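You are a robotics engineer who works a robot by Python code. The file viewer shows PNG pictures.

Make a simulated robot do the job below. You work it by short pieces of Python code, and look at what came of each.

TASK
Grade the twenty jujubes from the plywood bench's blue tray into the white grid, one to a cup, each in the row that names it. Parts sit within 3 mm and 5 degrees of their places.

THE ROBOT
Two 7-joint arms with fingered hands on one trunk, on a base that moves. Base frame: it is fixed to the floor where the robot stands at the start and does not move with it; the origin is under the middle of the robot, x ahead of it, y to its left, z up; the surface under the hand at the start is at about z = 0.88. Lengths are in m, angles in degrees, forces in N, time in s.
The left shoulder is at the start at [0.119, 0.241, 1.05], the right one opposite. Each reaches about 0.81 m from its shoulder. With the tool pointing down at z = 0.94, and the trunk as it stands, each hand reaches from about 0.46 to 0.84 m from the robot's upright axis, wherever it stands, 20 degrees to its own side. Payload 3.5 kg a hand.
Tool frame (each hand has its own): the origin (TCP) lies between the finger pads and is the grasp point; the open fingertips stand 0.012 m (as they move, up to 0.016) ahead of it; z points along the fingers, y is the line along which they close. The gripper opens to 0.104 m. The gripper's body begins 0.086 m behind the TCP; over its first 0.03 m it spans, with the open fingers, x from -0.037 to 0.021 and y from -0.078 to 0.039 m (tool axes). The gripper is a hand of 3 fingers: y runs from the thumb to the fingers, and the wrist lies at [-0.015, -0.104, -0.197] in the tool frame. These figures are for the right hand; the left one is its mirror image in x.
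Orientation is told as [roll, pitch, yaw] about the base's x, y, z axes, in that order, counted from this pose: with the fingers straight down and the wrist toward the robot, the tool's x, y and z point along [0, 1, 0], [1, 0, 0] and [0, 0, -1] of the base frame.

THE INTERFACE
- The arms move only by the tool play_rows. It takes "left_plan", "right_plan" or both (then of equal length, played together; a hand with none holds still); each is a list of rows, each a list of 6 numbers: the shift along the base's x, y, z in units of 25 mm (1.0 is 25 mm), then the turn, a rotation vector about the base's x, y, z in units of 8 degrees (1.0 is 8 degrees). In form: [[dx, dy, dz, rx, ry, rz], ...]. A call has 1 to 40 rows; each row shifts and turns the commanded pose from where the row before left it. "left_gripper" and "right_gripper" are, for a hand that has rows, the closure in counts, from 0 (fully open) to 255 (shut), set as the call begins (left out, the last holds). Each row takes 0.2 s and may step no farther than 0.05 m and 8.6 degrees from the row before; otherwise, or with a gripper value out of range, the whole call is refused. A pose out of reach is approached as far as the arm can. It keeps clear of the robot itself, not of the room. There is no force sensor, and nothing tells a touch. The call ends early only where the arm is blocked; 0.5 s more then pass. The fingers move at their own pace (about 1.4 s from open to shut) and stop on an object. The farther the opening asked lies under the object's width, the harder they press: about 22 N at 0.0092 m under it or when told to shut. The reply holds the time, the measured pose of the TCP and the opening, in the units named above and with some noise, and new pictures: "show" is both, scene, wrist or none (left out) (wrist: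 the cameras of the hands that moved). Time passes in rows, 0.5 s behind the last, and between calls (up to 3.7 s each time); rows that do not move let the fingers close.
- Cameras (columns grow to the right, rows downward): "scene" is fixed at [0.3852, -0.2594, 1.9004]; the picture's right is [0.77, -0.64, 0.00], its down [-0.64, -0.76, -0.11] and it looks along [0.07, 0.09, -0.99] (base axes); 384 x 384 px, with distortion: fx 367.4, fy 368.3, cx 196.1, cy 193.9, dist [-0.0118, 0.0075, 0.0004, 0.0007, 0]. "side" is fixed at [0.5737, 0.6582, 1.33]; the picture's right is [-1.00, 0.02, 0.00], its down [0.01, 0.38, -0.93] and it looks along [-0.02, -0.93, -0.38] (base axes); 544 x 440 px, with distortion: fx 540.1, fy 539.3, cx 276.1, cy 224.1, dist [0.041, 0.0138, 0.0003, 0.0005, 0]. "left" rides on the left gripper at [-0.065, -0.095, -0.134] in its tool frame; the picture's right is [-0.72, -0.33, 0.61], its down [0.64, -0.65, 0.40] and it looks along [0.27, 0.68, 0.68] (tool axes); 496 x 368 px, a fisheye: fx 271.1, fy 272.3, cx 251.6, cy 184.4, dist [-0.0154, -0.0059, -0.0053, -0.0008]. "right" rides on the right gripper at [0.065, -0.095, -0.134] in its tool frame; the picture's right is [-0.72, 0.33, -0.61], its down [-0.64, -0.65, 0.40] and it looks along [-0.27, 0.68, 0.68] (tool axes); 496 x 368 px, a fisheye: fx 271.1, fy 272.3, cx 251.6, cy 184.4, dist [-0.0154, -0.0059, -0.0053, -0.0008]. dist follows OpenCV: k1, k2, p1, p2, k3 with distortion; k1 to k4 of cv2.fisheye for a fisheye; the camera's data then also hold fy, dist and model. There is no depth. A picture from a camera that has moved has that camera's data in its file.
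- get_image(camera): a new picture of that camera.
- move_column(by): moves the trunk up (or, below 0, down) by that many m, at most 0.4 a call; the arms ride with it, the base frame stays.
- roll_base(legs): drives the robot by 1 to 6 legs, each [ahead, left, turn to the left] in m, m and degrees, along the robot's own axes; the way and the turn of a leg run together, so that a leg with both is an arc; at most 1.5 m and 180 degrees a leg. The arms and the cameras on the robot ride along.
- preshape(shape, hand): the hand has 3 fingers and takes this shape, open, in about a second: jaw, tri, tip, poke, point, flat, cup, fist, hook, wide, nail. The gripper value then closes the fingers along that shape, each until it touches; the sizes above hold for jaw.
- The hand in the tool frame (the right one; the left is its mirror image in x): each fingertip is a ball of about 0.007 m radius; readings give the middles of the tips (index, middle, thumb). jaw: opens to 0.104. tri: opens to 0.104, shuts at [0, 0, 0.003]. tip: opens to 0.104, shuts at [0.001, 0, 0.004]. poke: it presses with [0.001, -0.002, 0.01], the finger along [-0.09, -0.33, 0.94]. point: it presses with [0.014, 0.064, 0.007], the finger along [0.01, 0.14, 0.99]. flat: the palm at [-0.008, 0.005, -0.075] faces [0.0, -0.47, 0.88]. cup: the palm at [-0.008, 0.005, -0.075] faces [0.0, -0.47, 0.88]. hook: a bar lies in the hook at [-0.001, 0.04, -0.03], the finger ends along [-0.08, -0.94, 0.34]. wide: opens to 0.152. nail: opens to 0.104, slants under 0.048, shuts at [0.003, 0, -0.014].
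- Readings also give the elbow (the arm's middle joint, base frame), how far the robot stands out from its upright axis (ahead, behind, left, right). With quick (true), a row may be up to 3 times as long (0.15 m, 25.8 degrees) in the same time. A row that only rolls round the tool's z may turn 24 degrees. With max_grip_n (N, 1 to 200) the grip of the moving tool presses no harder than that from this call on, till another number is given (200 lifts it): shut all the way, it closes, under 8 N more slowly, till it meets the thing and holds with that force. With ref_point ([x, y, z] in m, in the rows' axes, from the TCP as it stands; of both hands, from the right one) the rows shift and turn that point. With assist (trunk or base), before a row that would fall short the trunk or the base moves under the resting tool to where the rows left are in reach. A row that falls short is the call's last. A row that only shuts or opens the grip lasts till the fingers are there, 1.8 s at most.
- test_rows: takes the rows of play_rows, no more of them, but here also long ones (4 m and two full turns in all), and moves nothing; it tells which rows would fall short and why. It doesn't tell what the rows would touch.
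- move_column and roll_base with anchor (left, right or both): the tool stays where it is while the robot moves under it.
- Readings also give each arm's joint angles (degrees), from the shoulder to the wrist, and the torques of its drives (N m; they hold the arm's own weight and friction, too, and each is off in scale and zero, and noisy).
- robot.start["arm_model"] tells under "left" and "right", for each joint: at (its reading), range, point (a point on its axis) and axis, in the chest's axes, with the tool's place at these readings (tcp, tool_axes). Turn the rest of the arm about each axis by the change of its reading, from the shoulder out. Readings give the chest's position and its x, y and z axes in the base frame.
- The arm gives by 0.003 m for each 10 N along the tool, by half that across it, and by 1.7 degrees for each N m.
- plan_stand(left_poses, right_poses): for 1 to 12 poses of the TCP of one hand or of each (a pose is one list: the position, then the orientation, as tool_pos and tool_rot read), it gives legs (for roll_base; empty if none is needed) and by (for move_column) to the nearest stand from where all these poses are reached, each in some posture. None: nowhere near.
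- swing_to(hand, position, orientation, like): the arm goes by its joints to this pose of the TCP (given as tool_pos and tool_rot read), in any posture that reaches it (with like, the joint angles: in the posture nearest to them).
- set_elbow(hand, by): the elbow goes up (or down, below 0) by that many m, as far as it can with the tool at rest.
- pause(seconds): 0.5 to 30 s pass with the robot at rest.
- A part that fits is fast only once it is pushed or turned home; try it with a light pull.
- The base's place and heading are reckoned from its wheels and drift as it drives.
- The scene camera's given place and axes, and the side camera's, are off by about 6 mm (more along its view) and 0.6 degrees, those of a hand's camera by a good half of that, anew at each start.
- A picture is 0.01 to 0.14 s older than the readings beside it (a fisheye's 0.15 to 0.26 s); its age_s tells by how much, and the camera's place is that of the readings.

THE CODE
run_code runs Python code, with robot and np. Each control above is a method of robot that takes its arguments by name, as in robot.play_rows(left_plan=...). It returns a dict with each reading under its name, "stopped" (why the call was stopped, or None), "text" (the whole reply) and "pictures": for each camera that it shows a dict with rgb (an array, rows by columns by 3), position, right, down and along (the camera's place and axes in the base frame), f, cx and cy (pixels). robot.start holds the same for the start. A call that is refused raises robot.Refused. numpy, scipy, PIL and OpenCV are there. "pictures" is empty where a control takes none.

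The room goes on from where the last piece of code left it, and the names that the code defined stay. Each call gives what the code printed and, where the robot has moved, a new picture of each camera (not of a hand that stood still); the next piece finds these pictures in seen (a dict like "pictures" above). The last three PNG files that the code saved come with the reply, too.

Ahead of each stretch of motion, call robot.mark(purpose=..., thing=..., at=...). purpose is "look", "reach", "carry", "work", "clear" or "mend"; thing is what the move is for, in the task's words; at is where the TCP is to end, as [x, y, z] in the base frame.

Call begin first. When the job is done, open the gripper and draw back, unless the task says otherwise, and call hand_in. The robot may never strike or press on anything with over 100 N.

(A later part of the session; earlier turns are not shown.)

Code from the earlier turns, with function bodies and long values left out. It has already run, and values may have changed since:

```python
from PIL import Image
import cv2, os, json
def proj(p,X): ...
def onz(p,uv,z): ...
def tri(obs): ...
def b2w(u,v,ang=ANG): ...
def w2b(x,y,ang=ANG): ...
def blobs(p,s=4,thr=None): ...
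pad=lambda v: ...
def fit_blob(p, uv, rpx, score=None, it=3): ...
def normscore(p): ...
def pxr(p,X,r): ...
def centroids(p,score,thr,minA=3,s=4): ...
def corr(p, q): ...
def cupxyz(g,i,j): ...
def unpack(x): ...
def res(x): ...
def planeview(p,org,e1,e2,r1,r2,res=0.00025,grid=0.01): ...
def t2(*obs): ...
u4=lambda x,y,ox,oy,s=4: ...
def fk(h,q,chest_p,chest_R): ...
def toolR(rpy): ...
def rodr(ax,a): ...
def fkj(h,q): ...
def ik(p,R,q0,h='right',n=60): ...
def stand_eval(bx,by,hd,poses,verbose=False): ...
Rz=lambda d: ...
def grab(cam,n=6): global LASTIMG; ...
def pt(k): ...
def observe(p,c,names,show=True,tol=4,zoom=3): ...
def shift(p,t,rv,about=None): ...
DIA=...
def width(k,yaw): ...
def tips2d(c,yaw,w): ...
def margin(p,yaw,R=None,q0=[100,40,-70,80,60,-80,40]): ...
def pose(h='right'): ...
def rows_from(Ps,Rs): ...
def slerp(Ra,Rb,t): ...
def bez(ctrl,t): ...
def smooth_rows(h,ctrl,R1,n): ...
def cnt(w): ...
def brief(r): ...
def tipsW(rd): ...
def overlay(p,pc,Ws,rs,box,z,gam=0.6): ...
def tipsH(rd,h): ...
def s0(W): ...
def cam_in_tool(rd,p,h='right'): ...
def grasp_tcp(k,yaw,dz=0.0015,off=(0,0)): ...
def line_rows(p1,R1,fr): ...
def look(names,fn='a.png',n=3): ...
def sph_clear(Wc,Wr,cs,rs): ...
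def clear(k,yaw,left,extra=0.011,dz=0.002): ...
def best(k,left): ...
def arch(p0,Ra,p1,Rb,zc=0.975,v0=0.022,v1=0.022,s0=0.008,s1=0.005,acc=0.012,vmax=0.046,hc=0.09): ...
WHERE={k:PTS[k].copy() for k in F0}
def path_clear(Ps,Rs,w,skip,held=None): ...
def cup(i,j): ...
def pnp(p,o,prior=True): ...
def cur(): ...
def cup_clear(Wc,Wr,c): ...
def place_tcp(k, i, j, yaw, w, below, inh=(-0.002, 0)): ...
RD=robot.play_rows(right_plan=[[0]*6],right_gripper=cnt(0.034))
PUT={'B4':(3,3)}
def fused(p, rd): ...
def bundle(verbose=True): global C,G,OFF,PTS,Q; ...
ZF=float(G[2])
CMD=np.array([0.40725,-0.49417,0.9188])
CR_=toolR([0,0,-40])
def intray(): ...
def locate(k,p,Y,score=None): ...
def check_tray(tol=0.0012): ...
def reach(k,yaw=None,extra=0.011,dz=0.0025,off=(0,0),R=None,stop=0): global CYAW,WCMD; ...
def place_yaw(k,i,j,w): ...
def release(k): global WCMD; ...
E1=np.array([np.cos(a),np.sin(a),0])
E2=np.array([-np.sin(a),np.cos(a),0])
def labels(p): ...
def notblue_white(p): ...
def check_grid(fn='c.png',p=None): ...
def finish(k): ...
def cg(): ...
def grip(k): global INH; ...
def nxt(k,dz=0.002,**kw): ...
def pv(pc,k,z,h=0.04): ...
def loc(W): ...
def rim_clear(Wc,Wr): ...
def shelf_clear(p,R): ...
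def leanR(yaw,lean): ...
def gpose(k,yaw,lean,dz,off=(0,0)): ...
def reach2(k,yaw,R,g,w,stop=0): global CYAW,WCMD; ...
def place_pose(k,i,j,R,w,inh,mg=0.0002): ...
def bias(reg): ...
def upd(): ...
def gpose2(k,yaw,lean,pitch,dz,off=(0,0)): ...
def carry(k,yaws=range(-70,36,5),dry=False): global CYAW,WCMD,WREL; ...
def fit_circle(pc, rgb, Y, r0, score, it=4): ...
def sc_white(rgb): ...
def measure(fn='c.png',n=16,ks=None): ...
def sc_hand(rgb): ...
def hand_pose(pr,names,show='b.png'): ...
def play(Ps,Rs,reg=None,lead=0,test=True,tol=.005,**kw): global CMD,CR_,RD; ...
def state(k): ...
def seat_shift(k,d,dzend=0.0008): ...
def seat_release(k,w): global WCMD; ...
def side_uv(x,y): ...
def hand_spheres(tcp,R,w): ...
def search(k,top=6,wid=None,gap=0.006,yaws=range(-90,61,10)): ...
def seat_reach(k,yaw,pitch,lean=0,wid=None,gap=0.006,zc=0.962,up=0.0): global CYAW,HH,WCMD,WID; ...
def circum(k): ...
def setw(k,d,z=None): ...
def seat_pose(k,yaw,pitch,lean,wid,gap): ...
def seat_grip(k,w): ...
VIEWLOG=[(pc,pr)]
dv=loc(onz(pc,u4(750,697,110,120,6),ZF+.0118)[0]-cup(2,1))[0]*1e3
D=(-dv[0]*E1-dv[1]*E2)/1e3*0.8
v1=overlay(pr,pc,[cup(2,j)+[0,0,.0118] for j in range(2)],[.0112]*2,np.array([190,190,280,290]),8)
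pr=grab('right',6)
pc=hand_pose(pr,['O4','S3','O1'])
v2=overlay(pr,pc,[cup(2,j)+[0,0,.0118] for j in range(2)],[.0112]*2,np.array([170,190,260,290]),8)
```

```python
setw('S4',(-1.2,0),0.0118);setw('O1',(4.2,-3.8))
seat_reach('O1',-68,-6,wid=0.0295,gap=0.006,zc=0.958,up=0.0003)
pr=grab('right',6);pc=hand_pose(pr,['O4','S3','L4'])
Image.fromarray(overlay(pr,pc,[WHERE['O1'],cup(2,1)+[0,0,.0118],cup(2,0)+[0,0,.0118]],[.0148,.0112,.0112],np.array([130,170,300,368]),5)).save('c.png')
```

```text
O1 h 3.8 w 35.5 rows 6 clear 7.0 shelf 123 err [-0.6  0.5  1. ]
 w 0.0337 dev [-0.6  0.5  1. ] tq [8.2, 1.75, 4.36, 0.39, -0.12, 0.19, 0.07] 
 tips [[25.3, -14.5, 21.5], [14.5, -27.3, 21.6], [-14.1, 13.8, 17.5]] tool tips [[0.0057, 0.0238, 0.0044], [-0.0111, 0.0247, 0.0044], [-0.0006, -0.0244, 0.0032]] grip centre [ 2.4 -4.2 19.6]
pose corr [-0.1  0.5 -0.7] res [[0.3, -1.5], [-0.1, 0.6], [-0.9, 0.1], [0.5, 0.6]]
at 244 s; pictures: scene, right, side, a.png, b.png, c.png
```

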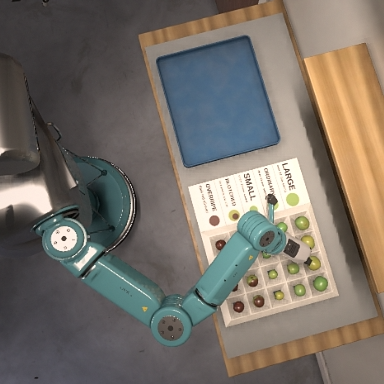

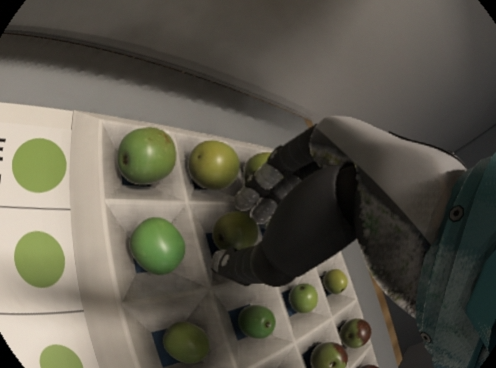

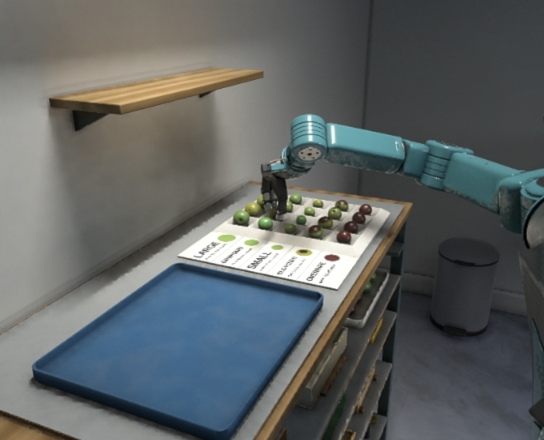

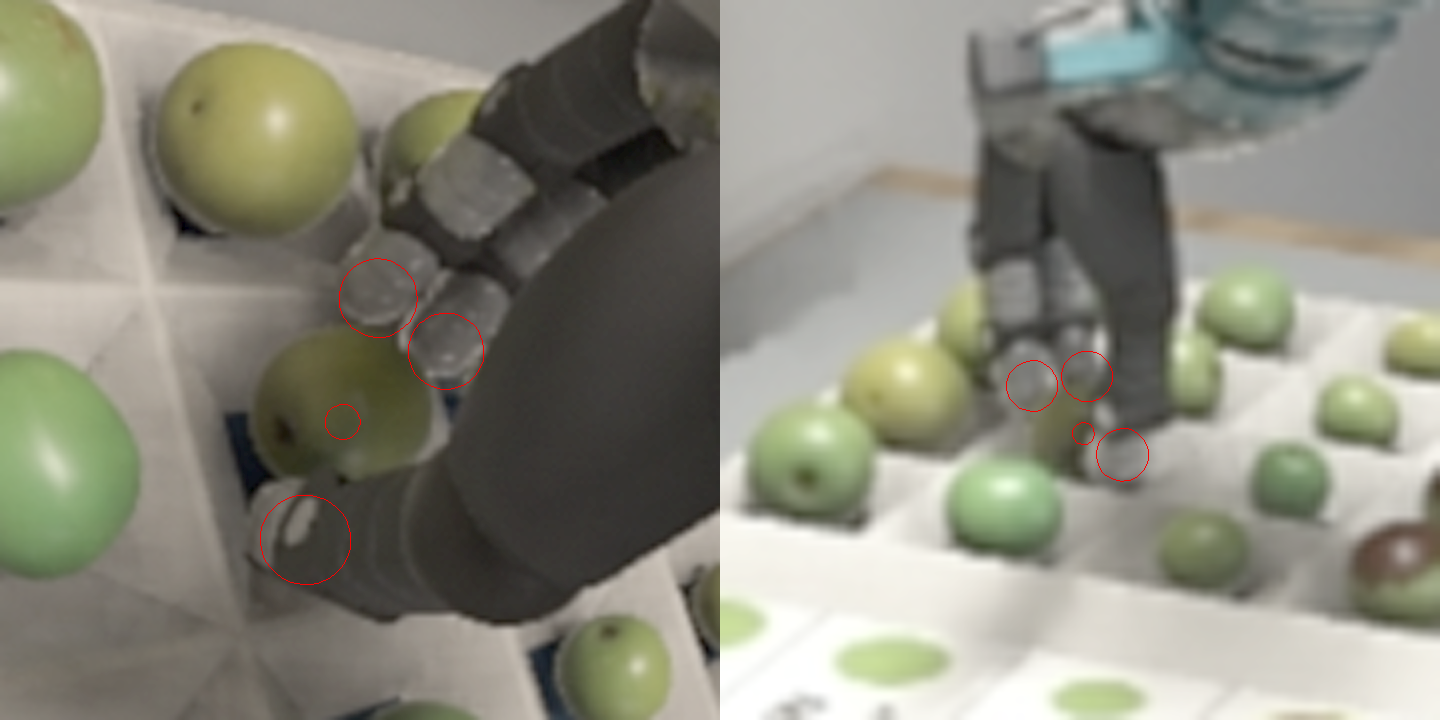

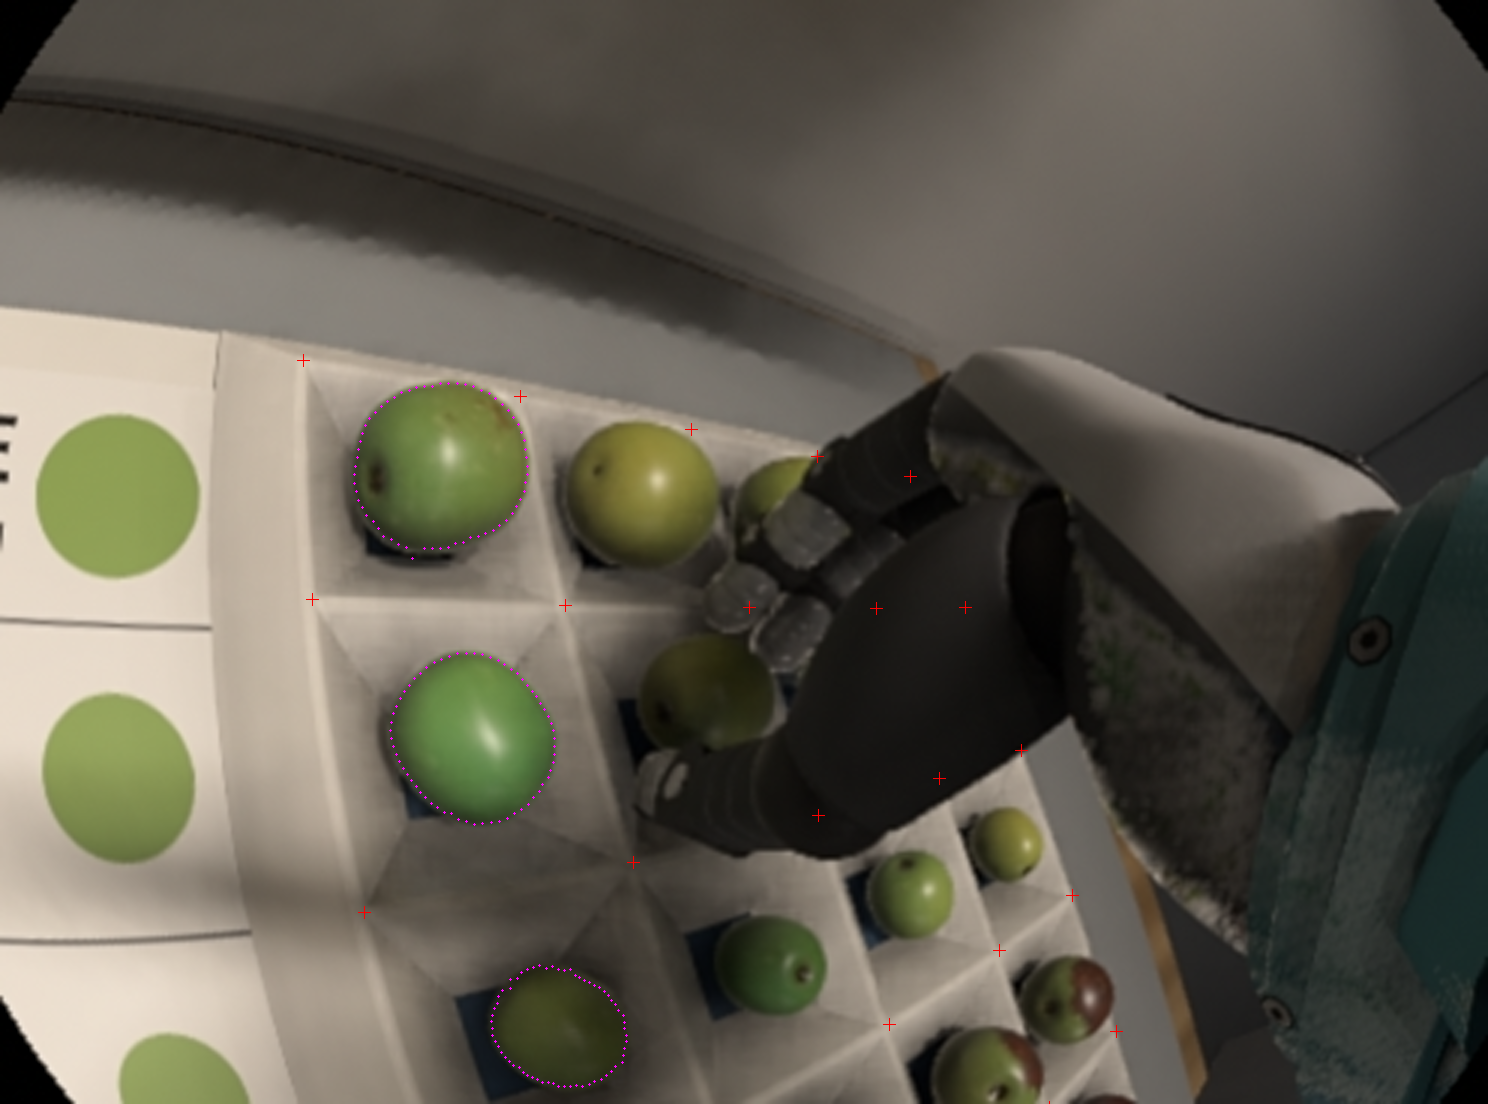

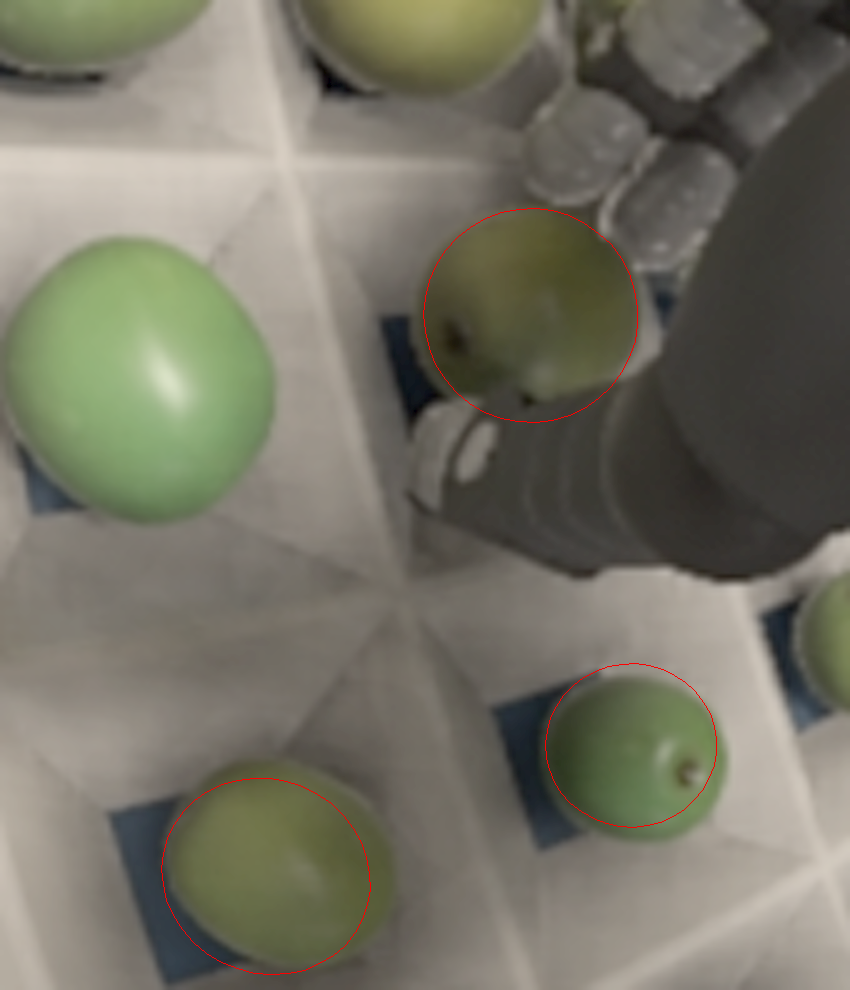

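```python
import inspect
print(DIA)
robot.mark(purpose='mend',thing='ordinary jujube to the middle of its cup',at=(CMD+bias('grid')).round(4).tolist())
seat_grip('O1',0.0215)
print(RD['right_grip_width'])
```

```text
{'L1': 35, 'L2': 35, 'L3': 35, 'L4': 34, 'O1': 27.6, 'O2': 28, 'O3': 28, 'O4': 28, 'S1': 22, 'S2': 21.3, 'S3': 21.3, 'S4': 21.5, 'B1': 28, 'B2': 28, 'B3': 28, 'B4': 28, 'R1': 25.5, 'R2': 25.5, 'R3': 25.5, 'R4': 25.8}
 w 0.0263 dev [-0.3  0.5  1.1] tq [7.58, 1.97, 4.25, 0.99, 0.27, 0.1, -0.01] 
 tips [[22.6, -11.5, 21.6], [11.9, -24.5, 22.7], [-9.8, 10.4, 18.4]] tool tips [[0.0059, 0.0198, 0.0042], [-0.0109, 0.021, 0.0033], [-0.0002, -0.0189, 0.0032]] grip centre [ 2.4 -4.2 20. ]
 circum [ 2.7 -6.1]
0.0263
at 244 s; pictures: scene, right, side
```

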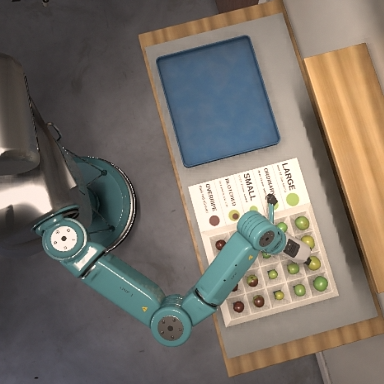

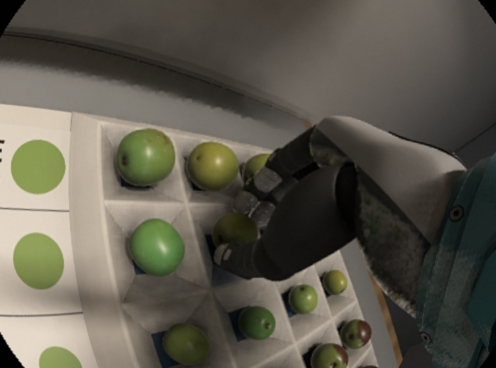

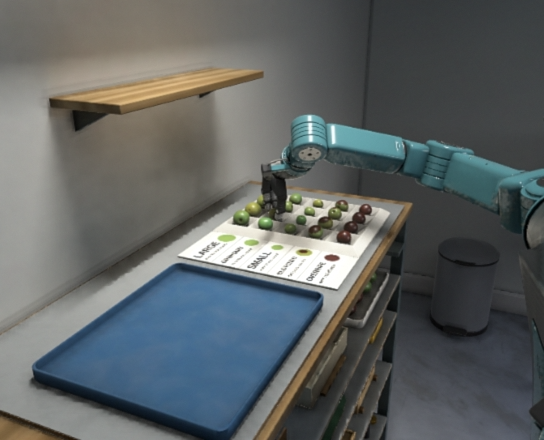

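```python
pr=grab('right',6); pc=hand_pose(pr,['O4','S3','L4'])
```

```text
pose corr [ 0.  -0.4 -0.8] res [[0.3, -1.3], [0.5, -1.5], [-0.0, 1.3], [-1.3, 0.5], [0.4, 0.8]]
at 244 s; pictures: b.png
```

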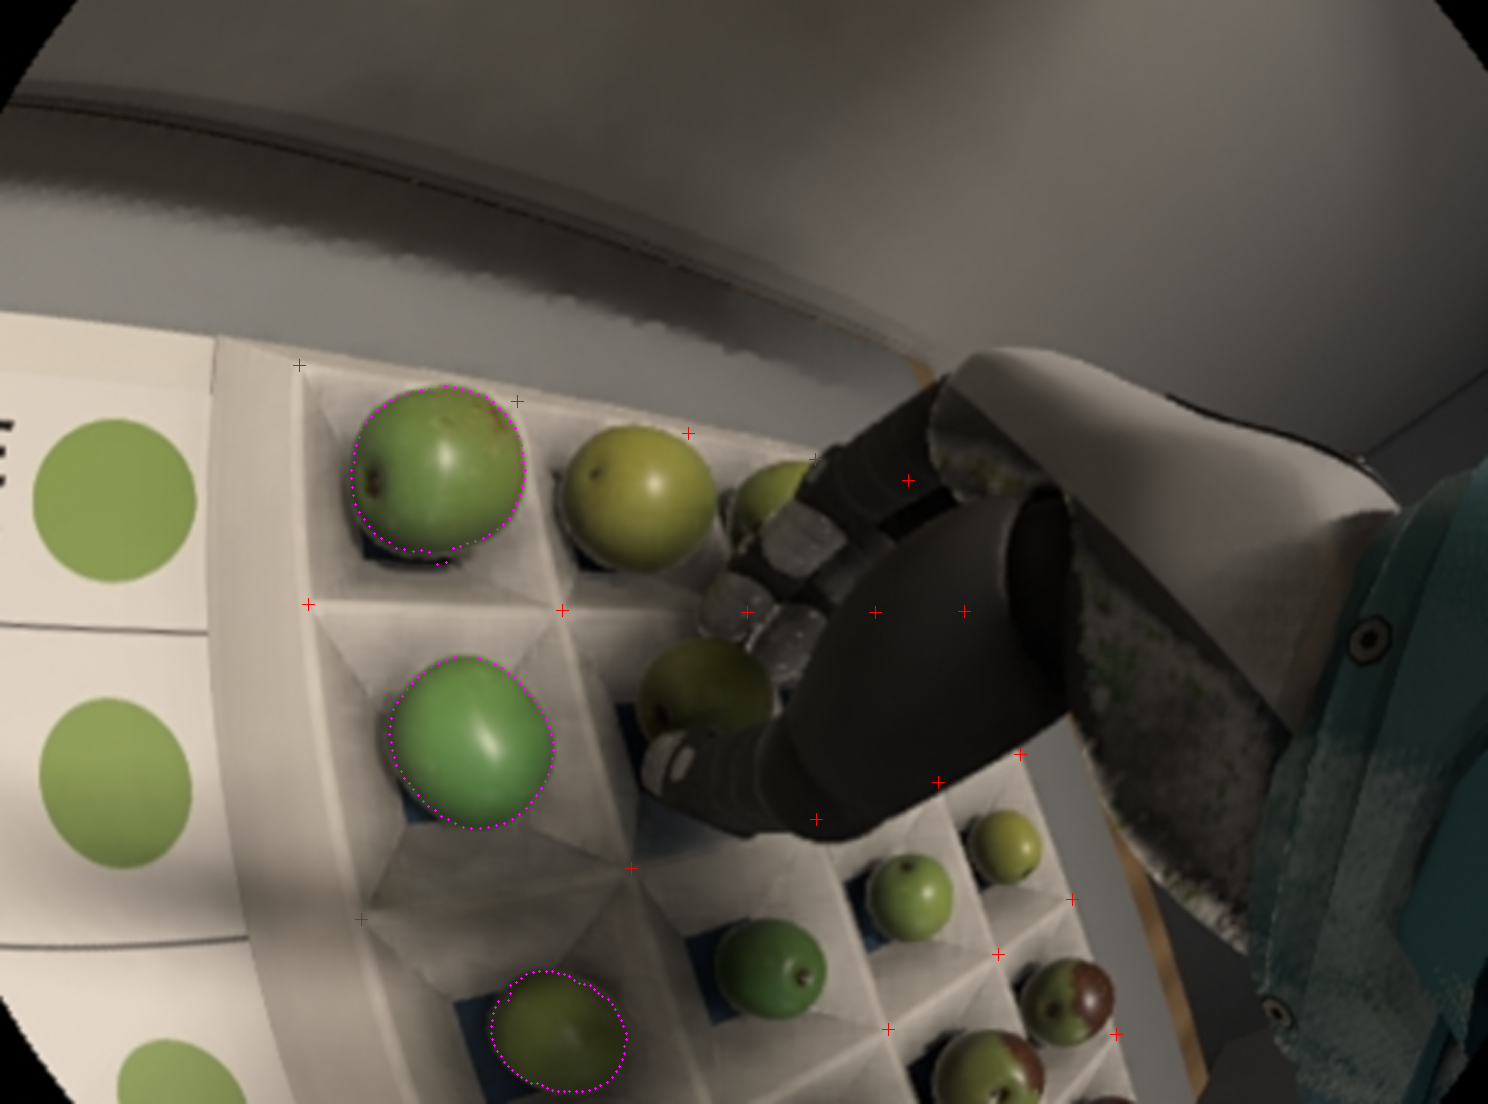

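```python
box=np.array([195,190,285,275])
ims=[]
for d in [(0,0),(4.2,-3.8),(3,-5)]:
    W=cup(1,1)+[0,0,.0145]+(d[0]*E1+d[1]*E2)/1e3
    ims.append(overlay(pr,pc,[W],[.0148],box,6))
Image.fromarray(np.hstack(ims)).save('a.png')
```

```text
at 244 s; pictures: a.png
```

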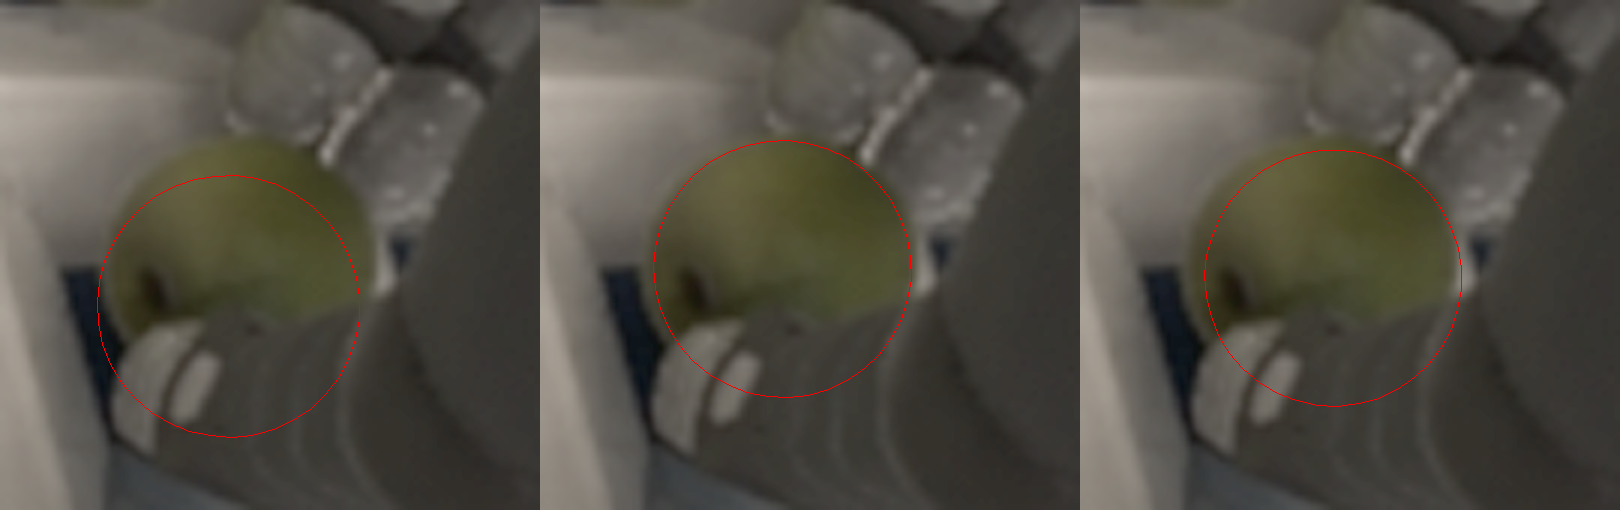

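```python
seat_shift('O1',(-4.0,3.4),dzend=0.0010)
print(circum('O1'))
pr=grab('right',6); pc=hand_pose(pr,['O4','S3','L4'])
ims=[]
for d in [(0,0),(1.5,0),(0,-1.5)]:
    W=cup(1,1)+[0,0,.0145]+(d[0]*E1+d[1]*E2)/1e3
    ims.append(overlay(pr,pc,[W],[.0152],box,6))
Image.fromarray(np.hstack(ims)).save('a.png')
```

```text
w 0.0273 dev [-0.5 -0.8 -1.5] tq [10.37, 2.39, 5.85, 0.49, -0.46, 0.18, 0.0] 
 tips [[19.2, -9.9, 19.6], [7.6, -22.3, 20.6], [-13.1, 12.8, 18.6]] tool tips [[0.0056, 0.0204, 0.0045], [-0.0113, 0.0204, 0.0036], [0.0003, -0.0187, 0.0017]] grip centre [-1.3 -2.  18.4]
[-0.28889917 -3.2447094 ]
pose corr [ 0.9  0.7 -0.4] res [[0.2, -1.7], [0.4, -1.4], [-0.1, 1.4], [-1.7, 0.8], [0.5, 0.4]]
at 245 s; pictures: scene, right, side, b.png, a.png
```

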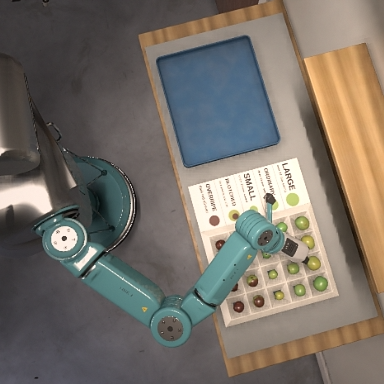

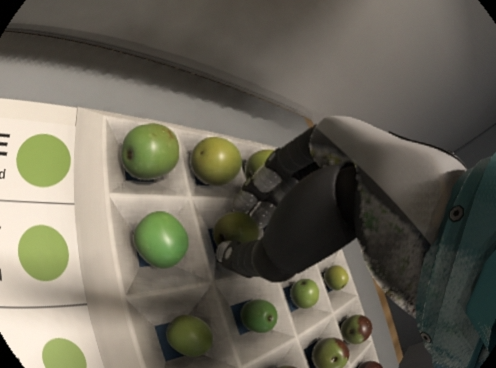

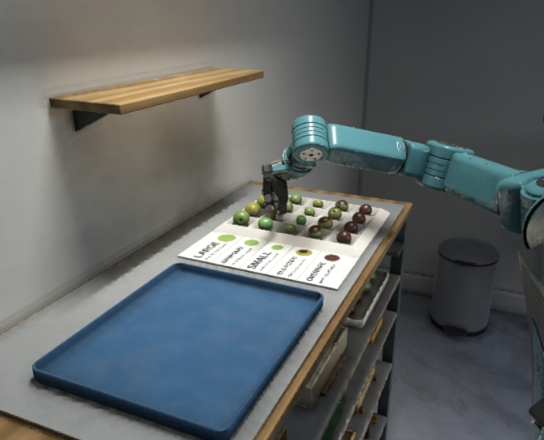

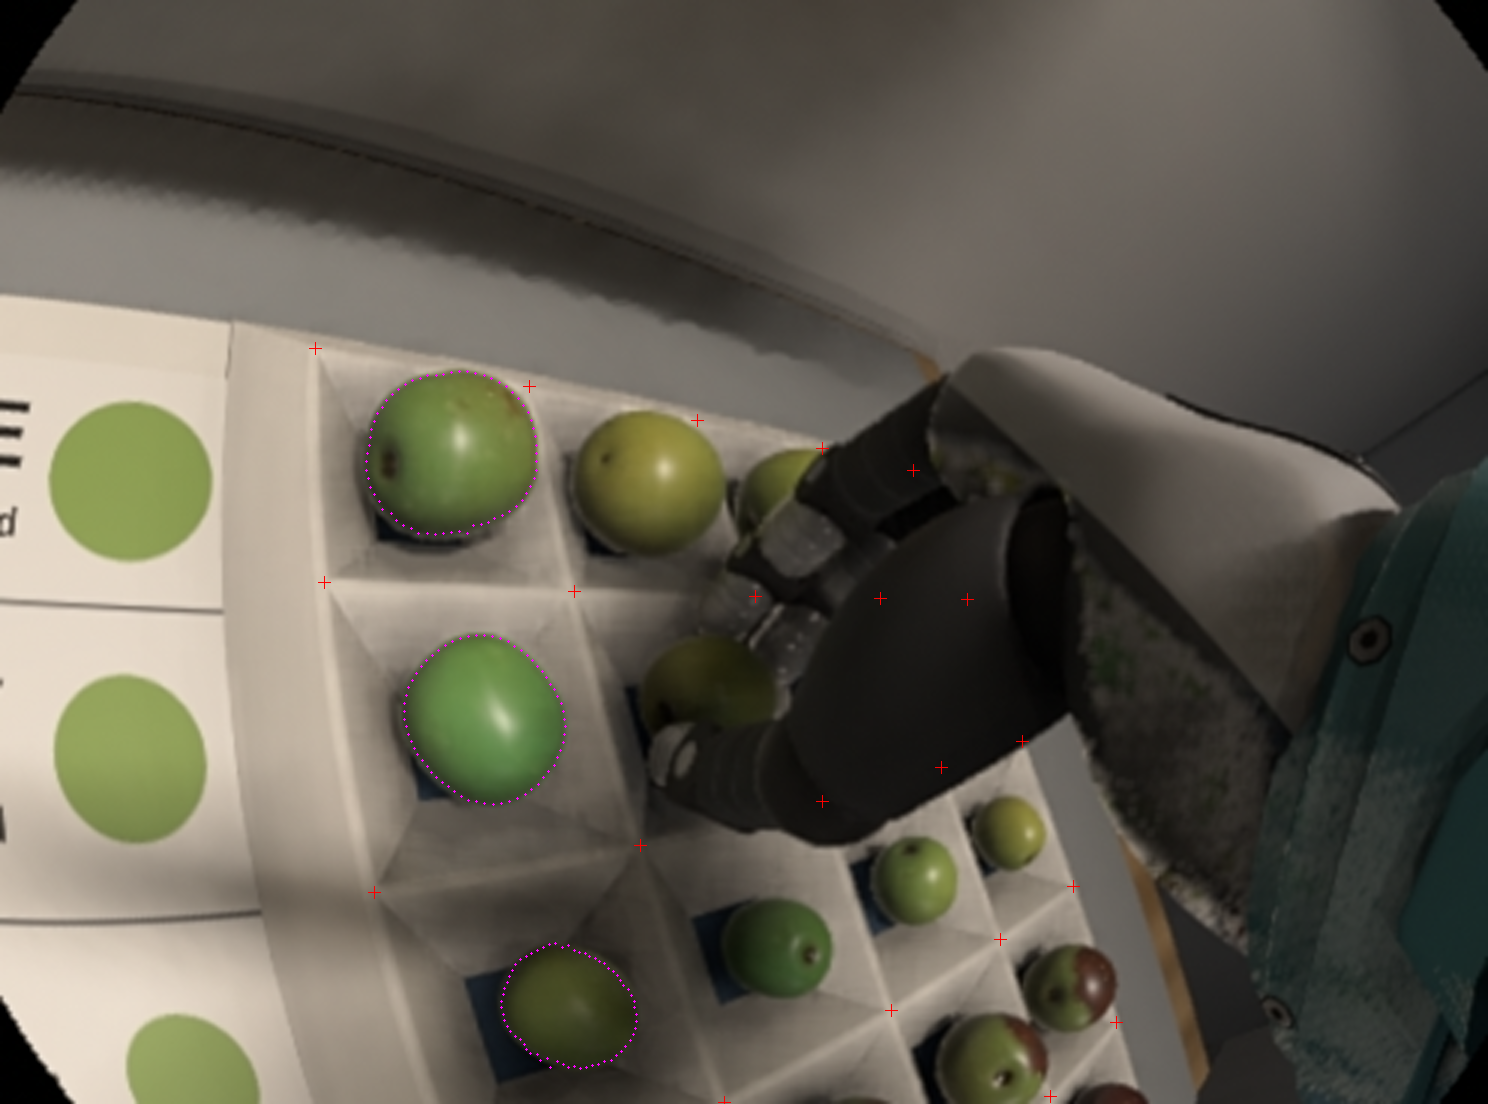

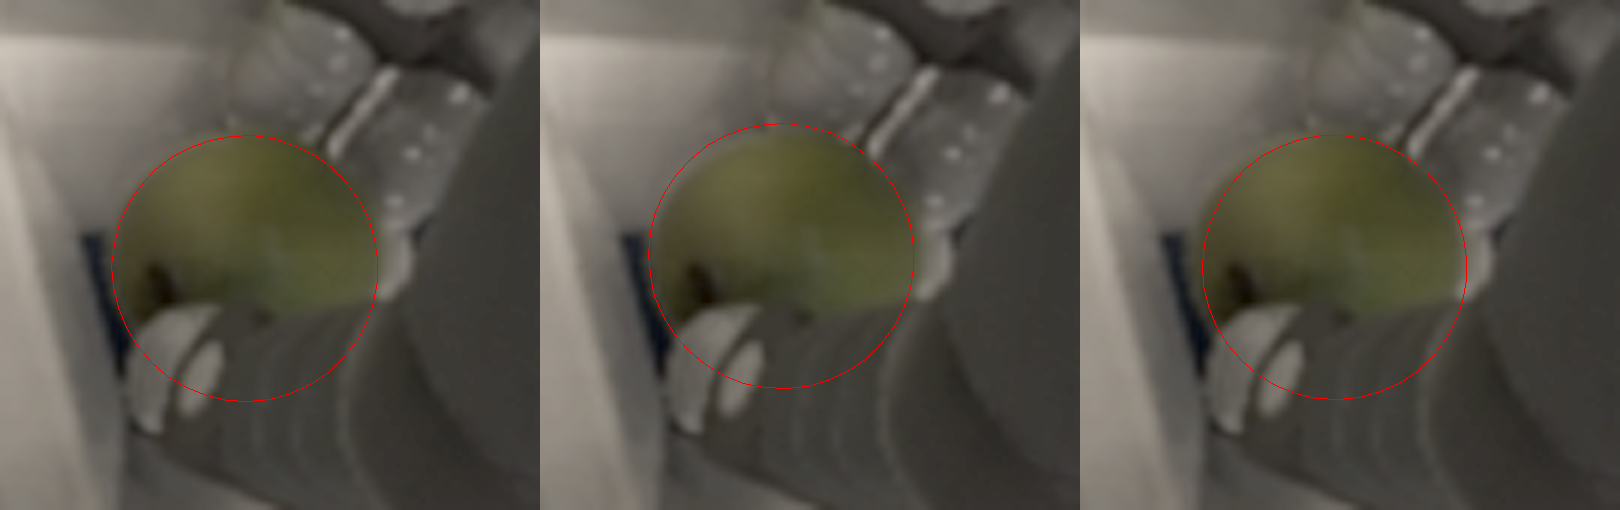

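```python
seat_release('O1',0.032)
pr=grab('right',6); pc=hand_pose(pr,['O4','S3','L4'])
ks=['O1','O4','S3','S4','L4','L1']
v=overlay(pr,pc,[cup(*PUT[k])+[0,0,DIA[k]/2e3+.0003] for k in ks],[DIA[k]/2e3*1.08 for k in ks],np.array([100,130,330,368]),4)
Image.fromarray(v).save('a.png')
print(CMD, RD['right_tool_rot'])
```

```text
pose corr [ 0.1  0.2 -8.1] res [[0.4, -0.8], [0.8, -1.2], [-0.3, 1.0], [-1.8, 0.5], [0.2, 0.8]]
[ 0.55147458 -0.44044944  0.94000305] [-0.4, -5.6, -67.5]
at 247 s; pictures: scene, right, side, b.png, a.png
```

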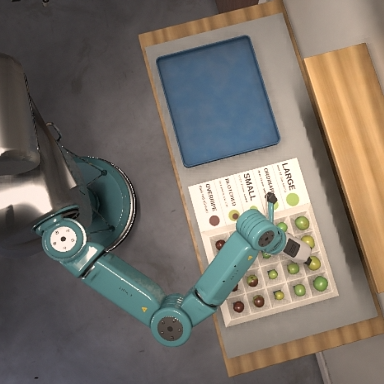

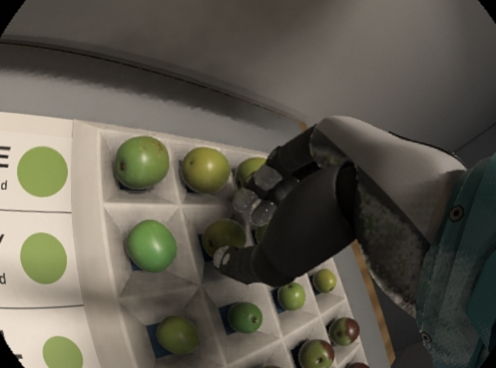

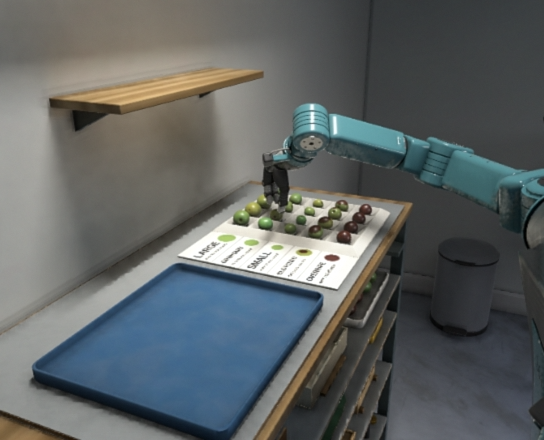

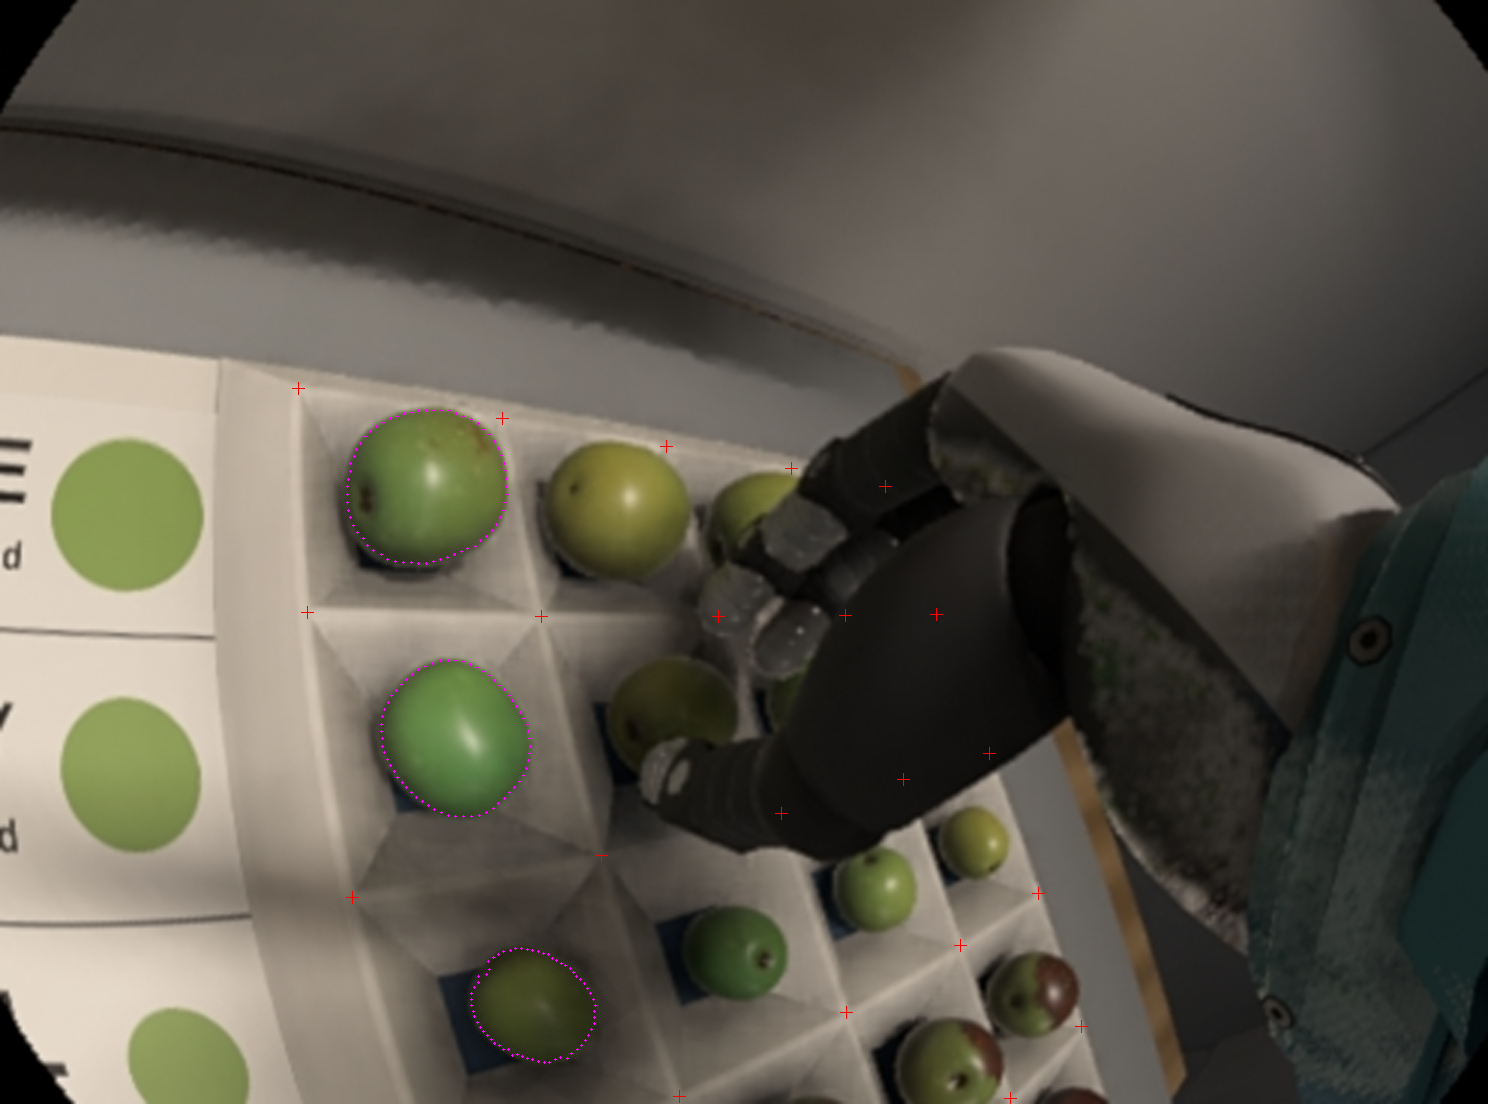

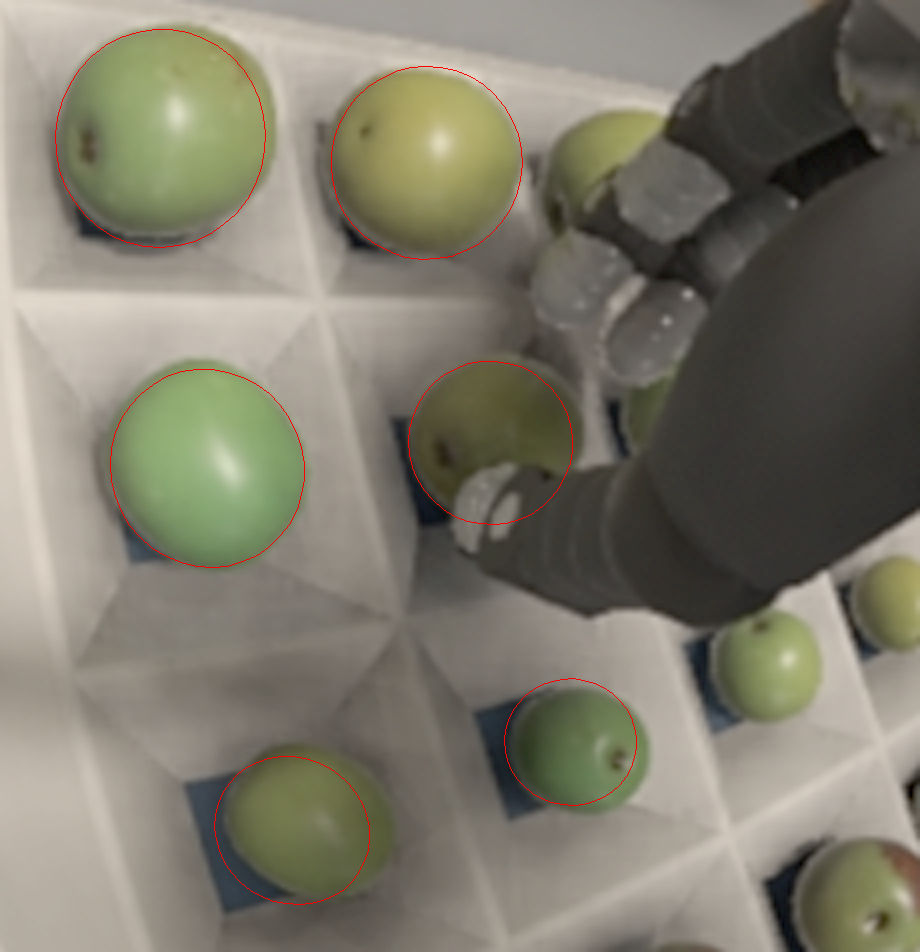

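```python
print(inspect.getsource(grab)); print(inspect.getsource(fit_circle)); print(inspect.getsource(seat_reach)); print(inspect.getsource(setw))
for k in PUT: print(k, (loc(WHERE[k]-cup(*PUT[k]))[0]*1e3).round(1), round((WHERE[k][2]-ZF)*1e3,1), end=' | ')
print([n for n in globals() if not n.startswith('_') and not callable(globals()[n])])
```

```text
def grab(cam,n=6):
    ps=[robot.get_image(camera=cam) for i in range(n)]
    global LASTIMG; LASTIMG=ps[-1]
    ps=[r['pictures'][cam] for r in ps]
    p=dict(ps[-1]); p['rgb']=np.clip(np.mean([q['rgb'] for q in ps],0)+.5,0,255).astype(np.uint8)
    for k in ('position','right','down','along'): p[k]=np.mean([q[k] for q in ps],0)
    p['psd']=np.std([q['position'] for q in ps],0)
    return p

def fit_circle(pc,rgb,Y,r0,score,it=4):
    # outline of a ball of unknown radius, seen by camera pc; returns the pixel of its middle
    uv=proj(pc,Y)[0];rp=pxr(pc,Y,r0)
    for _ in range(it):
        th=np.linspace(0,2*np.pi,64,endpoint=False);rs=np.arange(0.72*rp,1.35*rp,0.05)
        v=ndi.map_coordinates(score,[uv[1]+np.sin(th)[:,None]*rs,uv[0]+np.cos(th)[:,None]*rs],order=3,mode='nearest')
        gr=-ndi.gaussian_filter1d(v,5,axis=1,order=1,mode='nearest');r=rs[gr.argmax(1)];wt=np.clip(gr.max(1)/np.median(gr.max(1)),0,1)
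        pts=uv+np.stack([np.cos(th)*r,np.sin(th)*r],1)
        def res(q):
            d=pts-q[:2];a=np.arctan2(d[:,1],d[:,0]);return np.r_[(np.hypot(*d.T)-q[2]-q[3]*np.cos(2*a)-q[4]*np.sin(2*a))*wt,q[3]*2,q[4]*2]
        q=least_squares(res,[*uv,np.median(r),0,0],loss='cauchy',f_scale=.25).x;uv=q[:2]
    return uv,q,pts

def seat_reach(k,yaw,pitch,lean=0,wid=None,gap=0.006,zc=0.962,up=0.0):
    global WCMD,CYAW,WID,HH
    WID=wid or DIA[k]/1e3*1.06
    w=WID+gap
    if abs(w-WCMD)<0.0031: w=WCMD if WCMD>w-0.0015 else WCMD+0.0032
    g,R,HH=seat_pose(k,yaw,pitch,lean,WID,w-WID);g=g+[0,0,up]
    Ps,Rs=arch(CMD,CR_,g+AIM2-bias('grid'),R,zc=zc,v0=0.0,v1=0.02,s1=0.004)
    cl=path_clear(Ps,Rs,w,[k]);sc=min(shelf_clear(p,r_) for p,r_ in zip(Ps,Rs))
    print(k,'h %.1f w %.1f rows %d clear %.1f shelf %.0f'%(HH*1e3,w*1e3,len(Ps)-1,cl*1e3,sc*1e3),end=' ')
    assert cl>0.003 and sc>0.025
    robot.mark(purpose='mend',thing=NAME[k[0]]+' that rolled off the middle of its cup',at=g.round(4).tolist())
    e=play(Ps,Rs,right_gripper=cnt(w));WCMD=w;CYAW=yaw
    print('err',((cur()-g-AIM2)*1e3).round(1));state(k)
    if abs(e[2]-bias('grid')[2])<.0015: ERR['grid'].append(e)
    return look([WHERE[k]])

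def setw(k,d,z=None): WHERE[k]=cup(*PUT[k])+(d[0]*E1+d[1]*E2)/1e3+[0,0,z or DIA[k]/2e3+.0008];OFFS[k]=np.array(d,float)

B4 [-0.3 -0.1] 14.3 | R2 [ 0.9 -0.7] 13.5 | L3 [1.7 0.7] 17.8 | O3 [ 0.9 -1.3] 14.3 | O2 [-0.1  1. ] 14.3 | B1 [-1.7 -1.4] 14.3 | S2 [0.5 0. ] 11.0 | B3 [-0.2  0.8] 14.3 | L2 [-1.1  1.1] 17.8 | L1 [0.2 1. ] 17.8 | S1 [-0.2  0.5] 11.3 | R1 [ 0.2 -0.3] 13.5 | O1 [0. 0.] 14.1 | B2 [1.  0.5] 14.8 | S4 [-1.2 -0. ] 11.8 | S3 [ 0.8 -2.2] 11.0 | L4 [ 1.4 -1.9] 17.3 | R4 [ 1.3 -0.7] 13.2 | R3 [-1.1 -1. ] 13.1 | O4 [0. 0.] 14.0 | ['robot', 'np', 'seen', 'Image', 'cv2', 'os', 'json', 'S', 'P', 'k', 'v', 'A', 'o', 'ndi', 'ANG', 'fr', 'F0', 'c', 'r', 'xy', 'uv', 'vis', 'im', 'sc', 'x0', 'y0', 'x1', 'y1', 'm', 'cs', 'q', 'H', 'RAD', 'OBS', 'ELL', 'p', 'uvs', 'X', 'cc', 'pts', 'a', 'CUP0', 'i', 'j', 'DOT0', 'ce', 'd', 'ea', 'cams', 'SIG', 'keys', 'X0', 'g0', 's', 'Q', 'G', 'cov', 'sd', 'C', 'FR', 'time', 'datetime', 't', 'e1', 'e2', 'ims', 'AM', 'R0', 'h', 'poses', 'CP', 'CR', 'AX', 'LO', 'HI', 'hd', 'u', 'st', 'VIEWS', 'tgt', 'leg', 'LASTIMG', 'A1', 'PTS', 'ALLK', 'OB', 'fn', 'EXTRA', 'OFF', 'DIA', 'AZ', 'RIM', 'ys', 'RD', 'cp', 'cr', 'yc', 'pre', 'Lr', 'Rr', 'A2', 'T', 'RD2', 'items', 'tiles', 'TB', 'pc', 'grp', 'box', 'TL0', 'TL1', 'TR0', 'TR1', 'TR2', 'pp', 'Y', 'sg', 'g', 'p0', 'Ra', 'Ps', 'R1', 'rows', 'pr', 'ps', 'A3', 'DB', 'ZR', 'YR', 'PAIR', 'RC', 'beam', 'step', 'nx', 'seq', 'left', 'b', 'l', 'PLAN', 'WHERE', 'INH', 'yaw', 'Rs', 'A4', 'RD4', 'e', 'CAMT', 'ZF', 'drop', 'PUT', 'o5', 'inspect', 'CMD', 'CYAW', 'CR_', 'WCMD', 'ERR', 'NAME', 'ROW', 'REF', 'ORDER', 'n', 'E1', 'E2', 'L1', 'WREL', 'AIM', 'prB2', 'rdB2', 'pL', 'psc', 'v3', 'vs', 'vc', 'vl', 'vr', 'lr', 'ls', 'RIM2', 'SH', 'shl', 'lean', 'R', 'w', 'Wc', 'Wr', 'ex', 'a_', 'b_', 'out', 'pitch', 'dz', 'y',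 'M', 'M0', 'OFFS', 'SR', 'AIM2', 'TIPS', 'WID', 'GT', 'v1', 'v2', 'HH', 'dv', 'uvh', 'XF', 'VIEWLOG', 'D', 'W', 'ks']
at 247 s; pictures: none, as the robot has not moved
```

```python
pr=grab('right',10)
print(LASTIMG['pictures']['right'].get('age_s'), RD['right_tool_pos'])
pc=hand_pose(pr,['O4','L4','L1'])
v=overlay(pr,pc,[],[],np.array([120,275,290,368]),8,gam=.55)
b0=np.array([120,275])
for (i,j) in [(2,0),(2,1),(1,0)]:
    for a_ in (-.5,.5):
        for b_ in (-.5,.5):
            W=cup(i+a_,j+b_)+[0,0,.0137]
            cv2.drawMarker(v,tuple(map(int,(proj(pc,W)[0]-b0+.5)*8)),(255,0,0),0,14,1)
    cv2.drawMarker(v,tuple(map(int,(proj(pc,cup(i,j))[0]-b0+.5)*8)),(0,0,255),0,14,1)
    sq=np.array([cup(i,j)+a_*.0115*E1+b_*.0115*E2 for a_,b_ in [(1,1),(1,-1),(-1,-1),(-1,1)]])
    cv2.polylines(v,[((proj(pc,sq)-b0+.5)*8).astype(np.int32)],True,(0,255,255),1)
Image.fromarray(v).save('a.png')
sc=sc_hand(pr['rgb'])
for k in ['S3','S4','O4','L4','S1']:
    uv,q,pts=fit_circle(pc,pr['rgb'],WHERE[k],DIA[k]/2e3*1.12,sc)
    print(k,[ (h,(loc(onz(pc,uv,ZF+h/1e3)[0]-cup(*PUT[k]))[0]*1e3).round(1).tolist()) for h in DIA[k]/2+np.array([0,1,2,3])], q[2:].round(2))
```

```text
0.225 [0.5529, -0.4387, 0.9391]
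pose corr [ 0.1 -0.  -8.2] res [[0.2, -0.9], [0.5, -1.2], [-0.5, 1.0], [0.1, 0.5], [-0.3, 0.6]]
S3 [(np.float64(10.65), [0.9, -3.7]), (np.float64(11.65), [1.0, -3.3]), (np.float64(12.65), [1.1, -2.8]), (np.float64(13.65), [1.2, -2.3])] [19.18  1.1   1.7 ]
S4 [(np.float64(10.75), [-2.2, -2.3]), (np.float64(11.75), [-2.1, -1.5]), (np.float64(12.75), [-2.0, -0.6]), (np.float64(13.75), [-1.8, 0.2])] [15.86  0.74  0.36]
O4 [(np.float64(14.0), [0.6, -0.5]), (np.float64(15.0), [0.3, -0.0]), (np.float64(16.0), [0.1, 0.4]), (np.float64(17.0), [-0.2, 0.9])] [24.84 -0.66  1.57]
L4 [(np.float64(17.0), [2.0, -2.0]), (np.float64(18.0), [1.4, -1.5]), (np.float64(19.0), [0.7, -1.1]), (np.float64(20.0), [0.1, -0.6])] [26.47  0.44 -0.66]
S1 [(np.float64(11.0), [-0.4, -2.2]), (np.float64(12.0), [-0.3, -1.0]), (np.float64(13.0), [-0.2, 0.2]), (np.float64(14.0), [-0.1, 1.4])] [13.35 -0.4   0.07]
at 247 s; pictures: b.png, a.png
```

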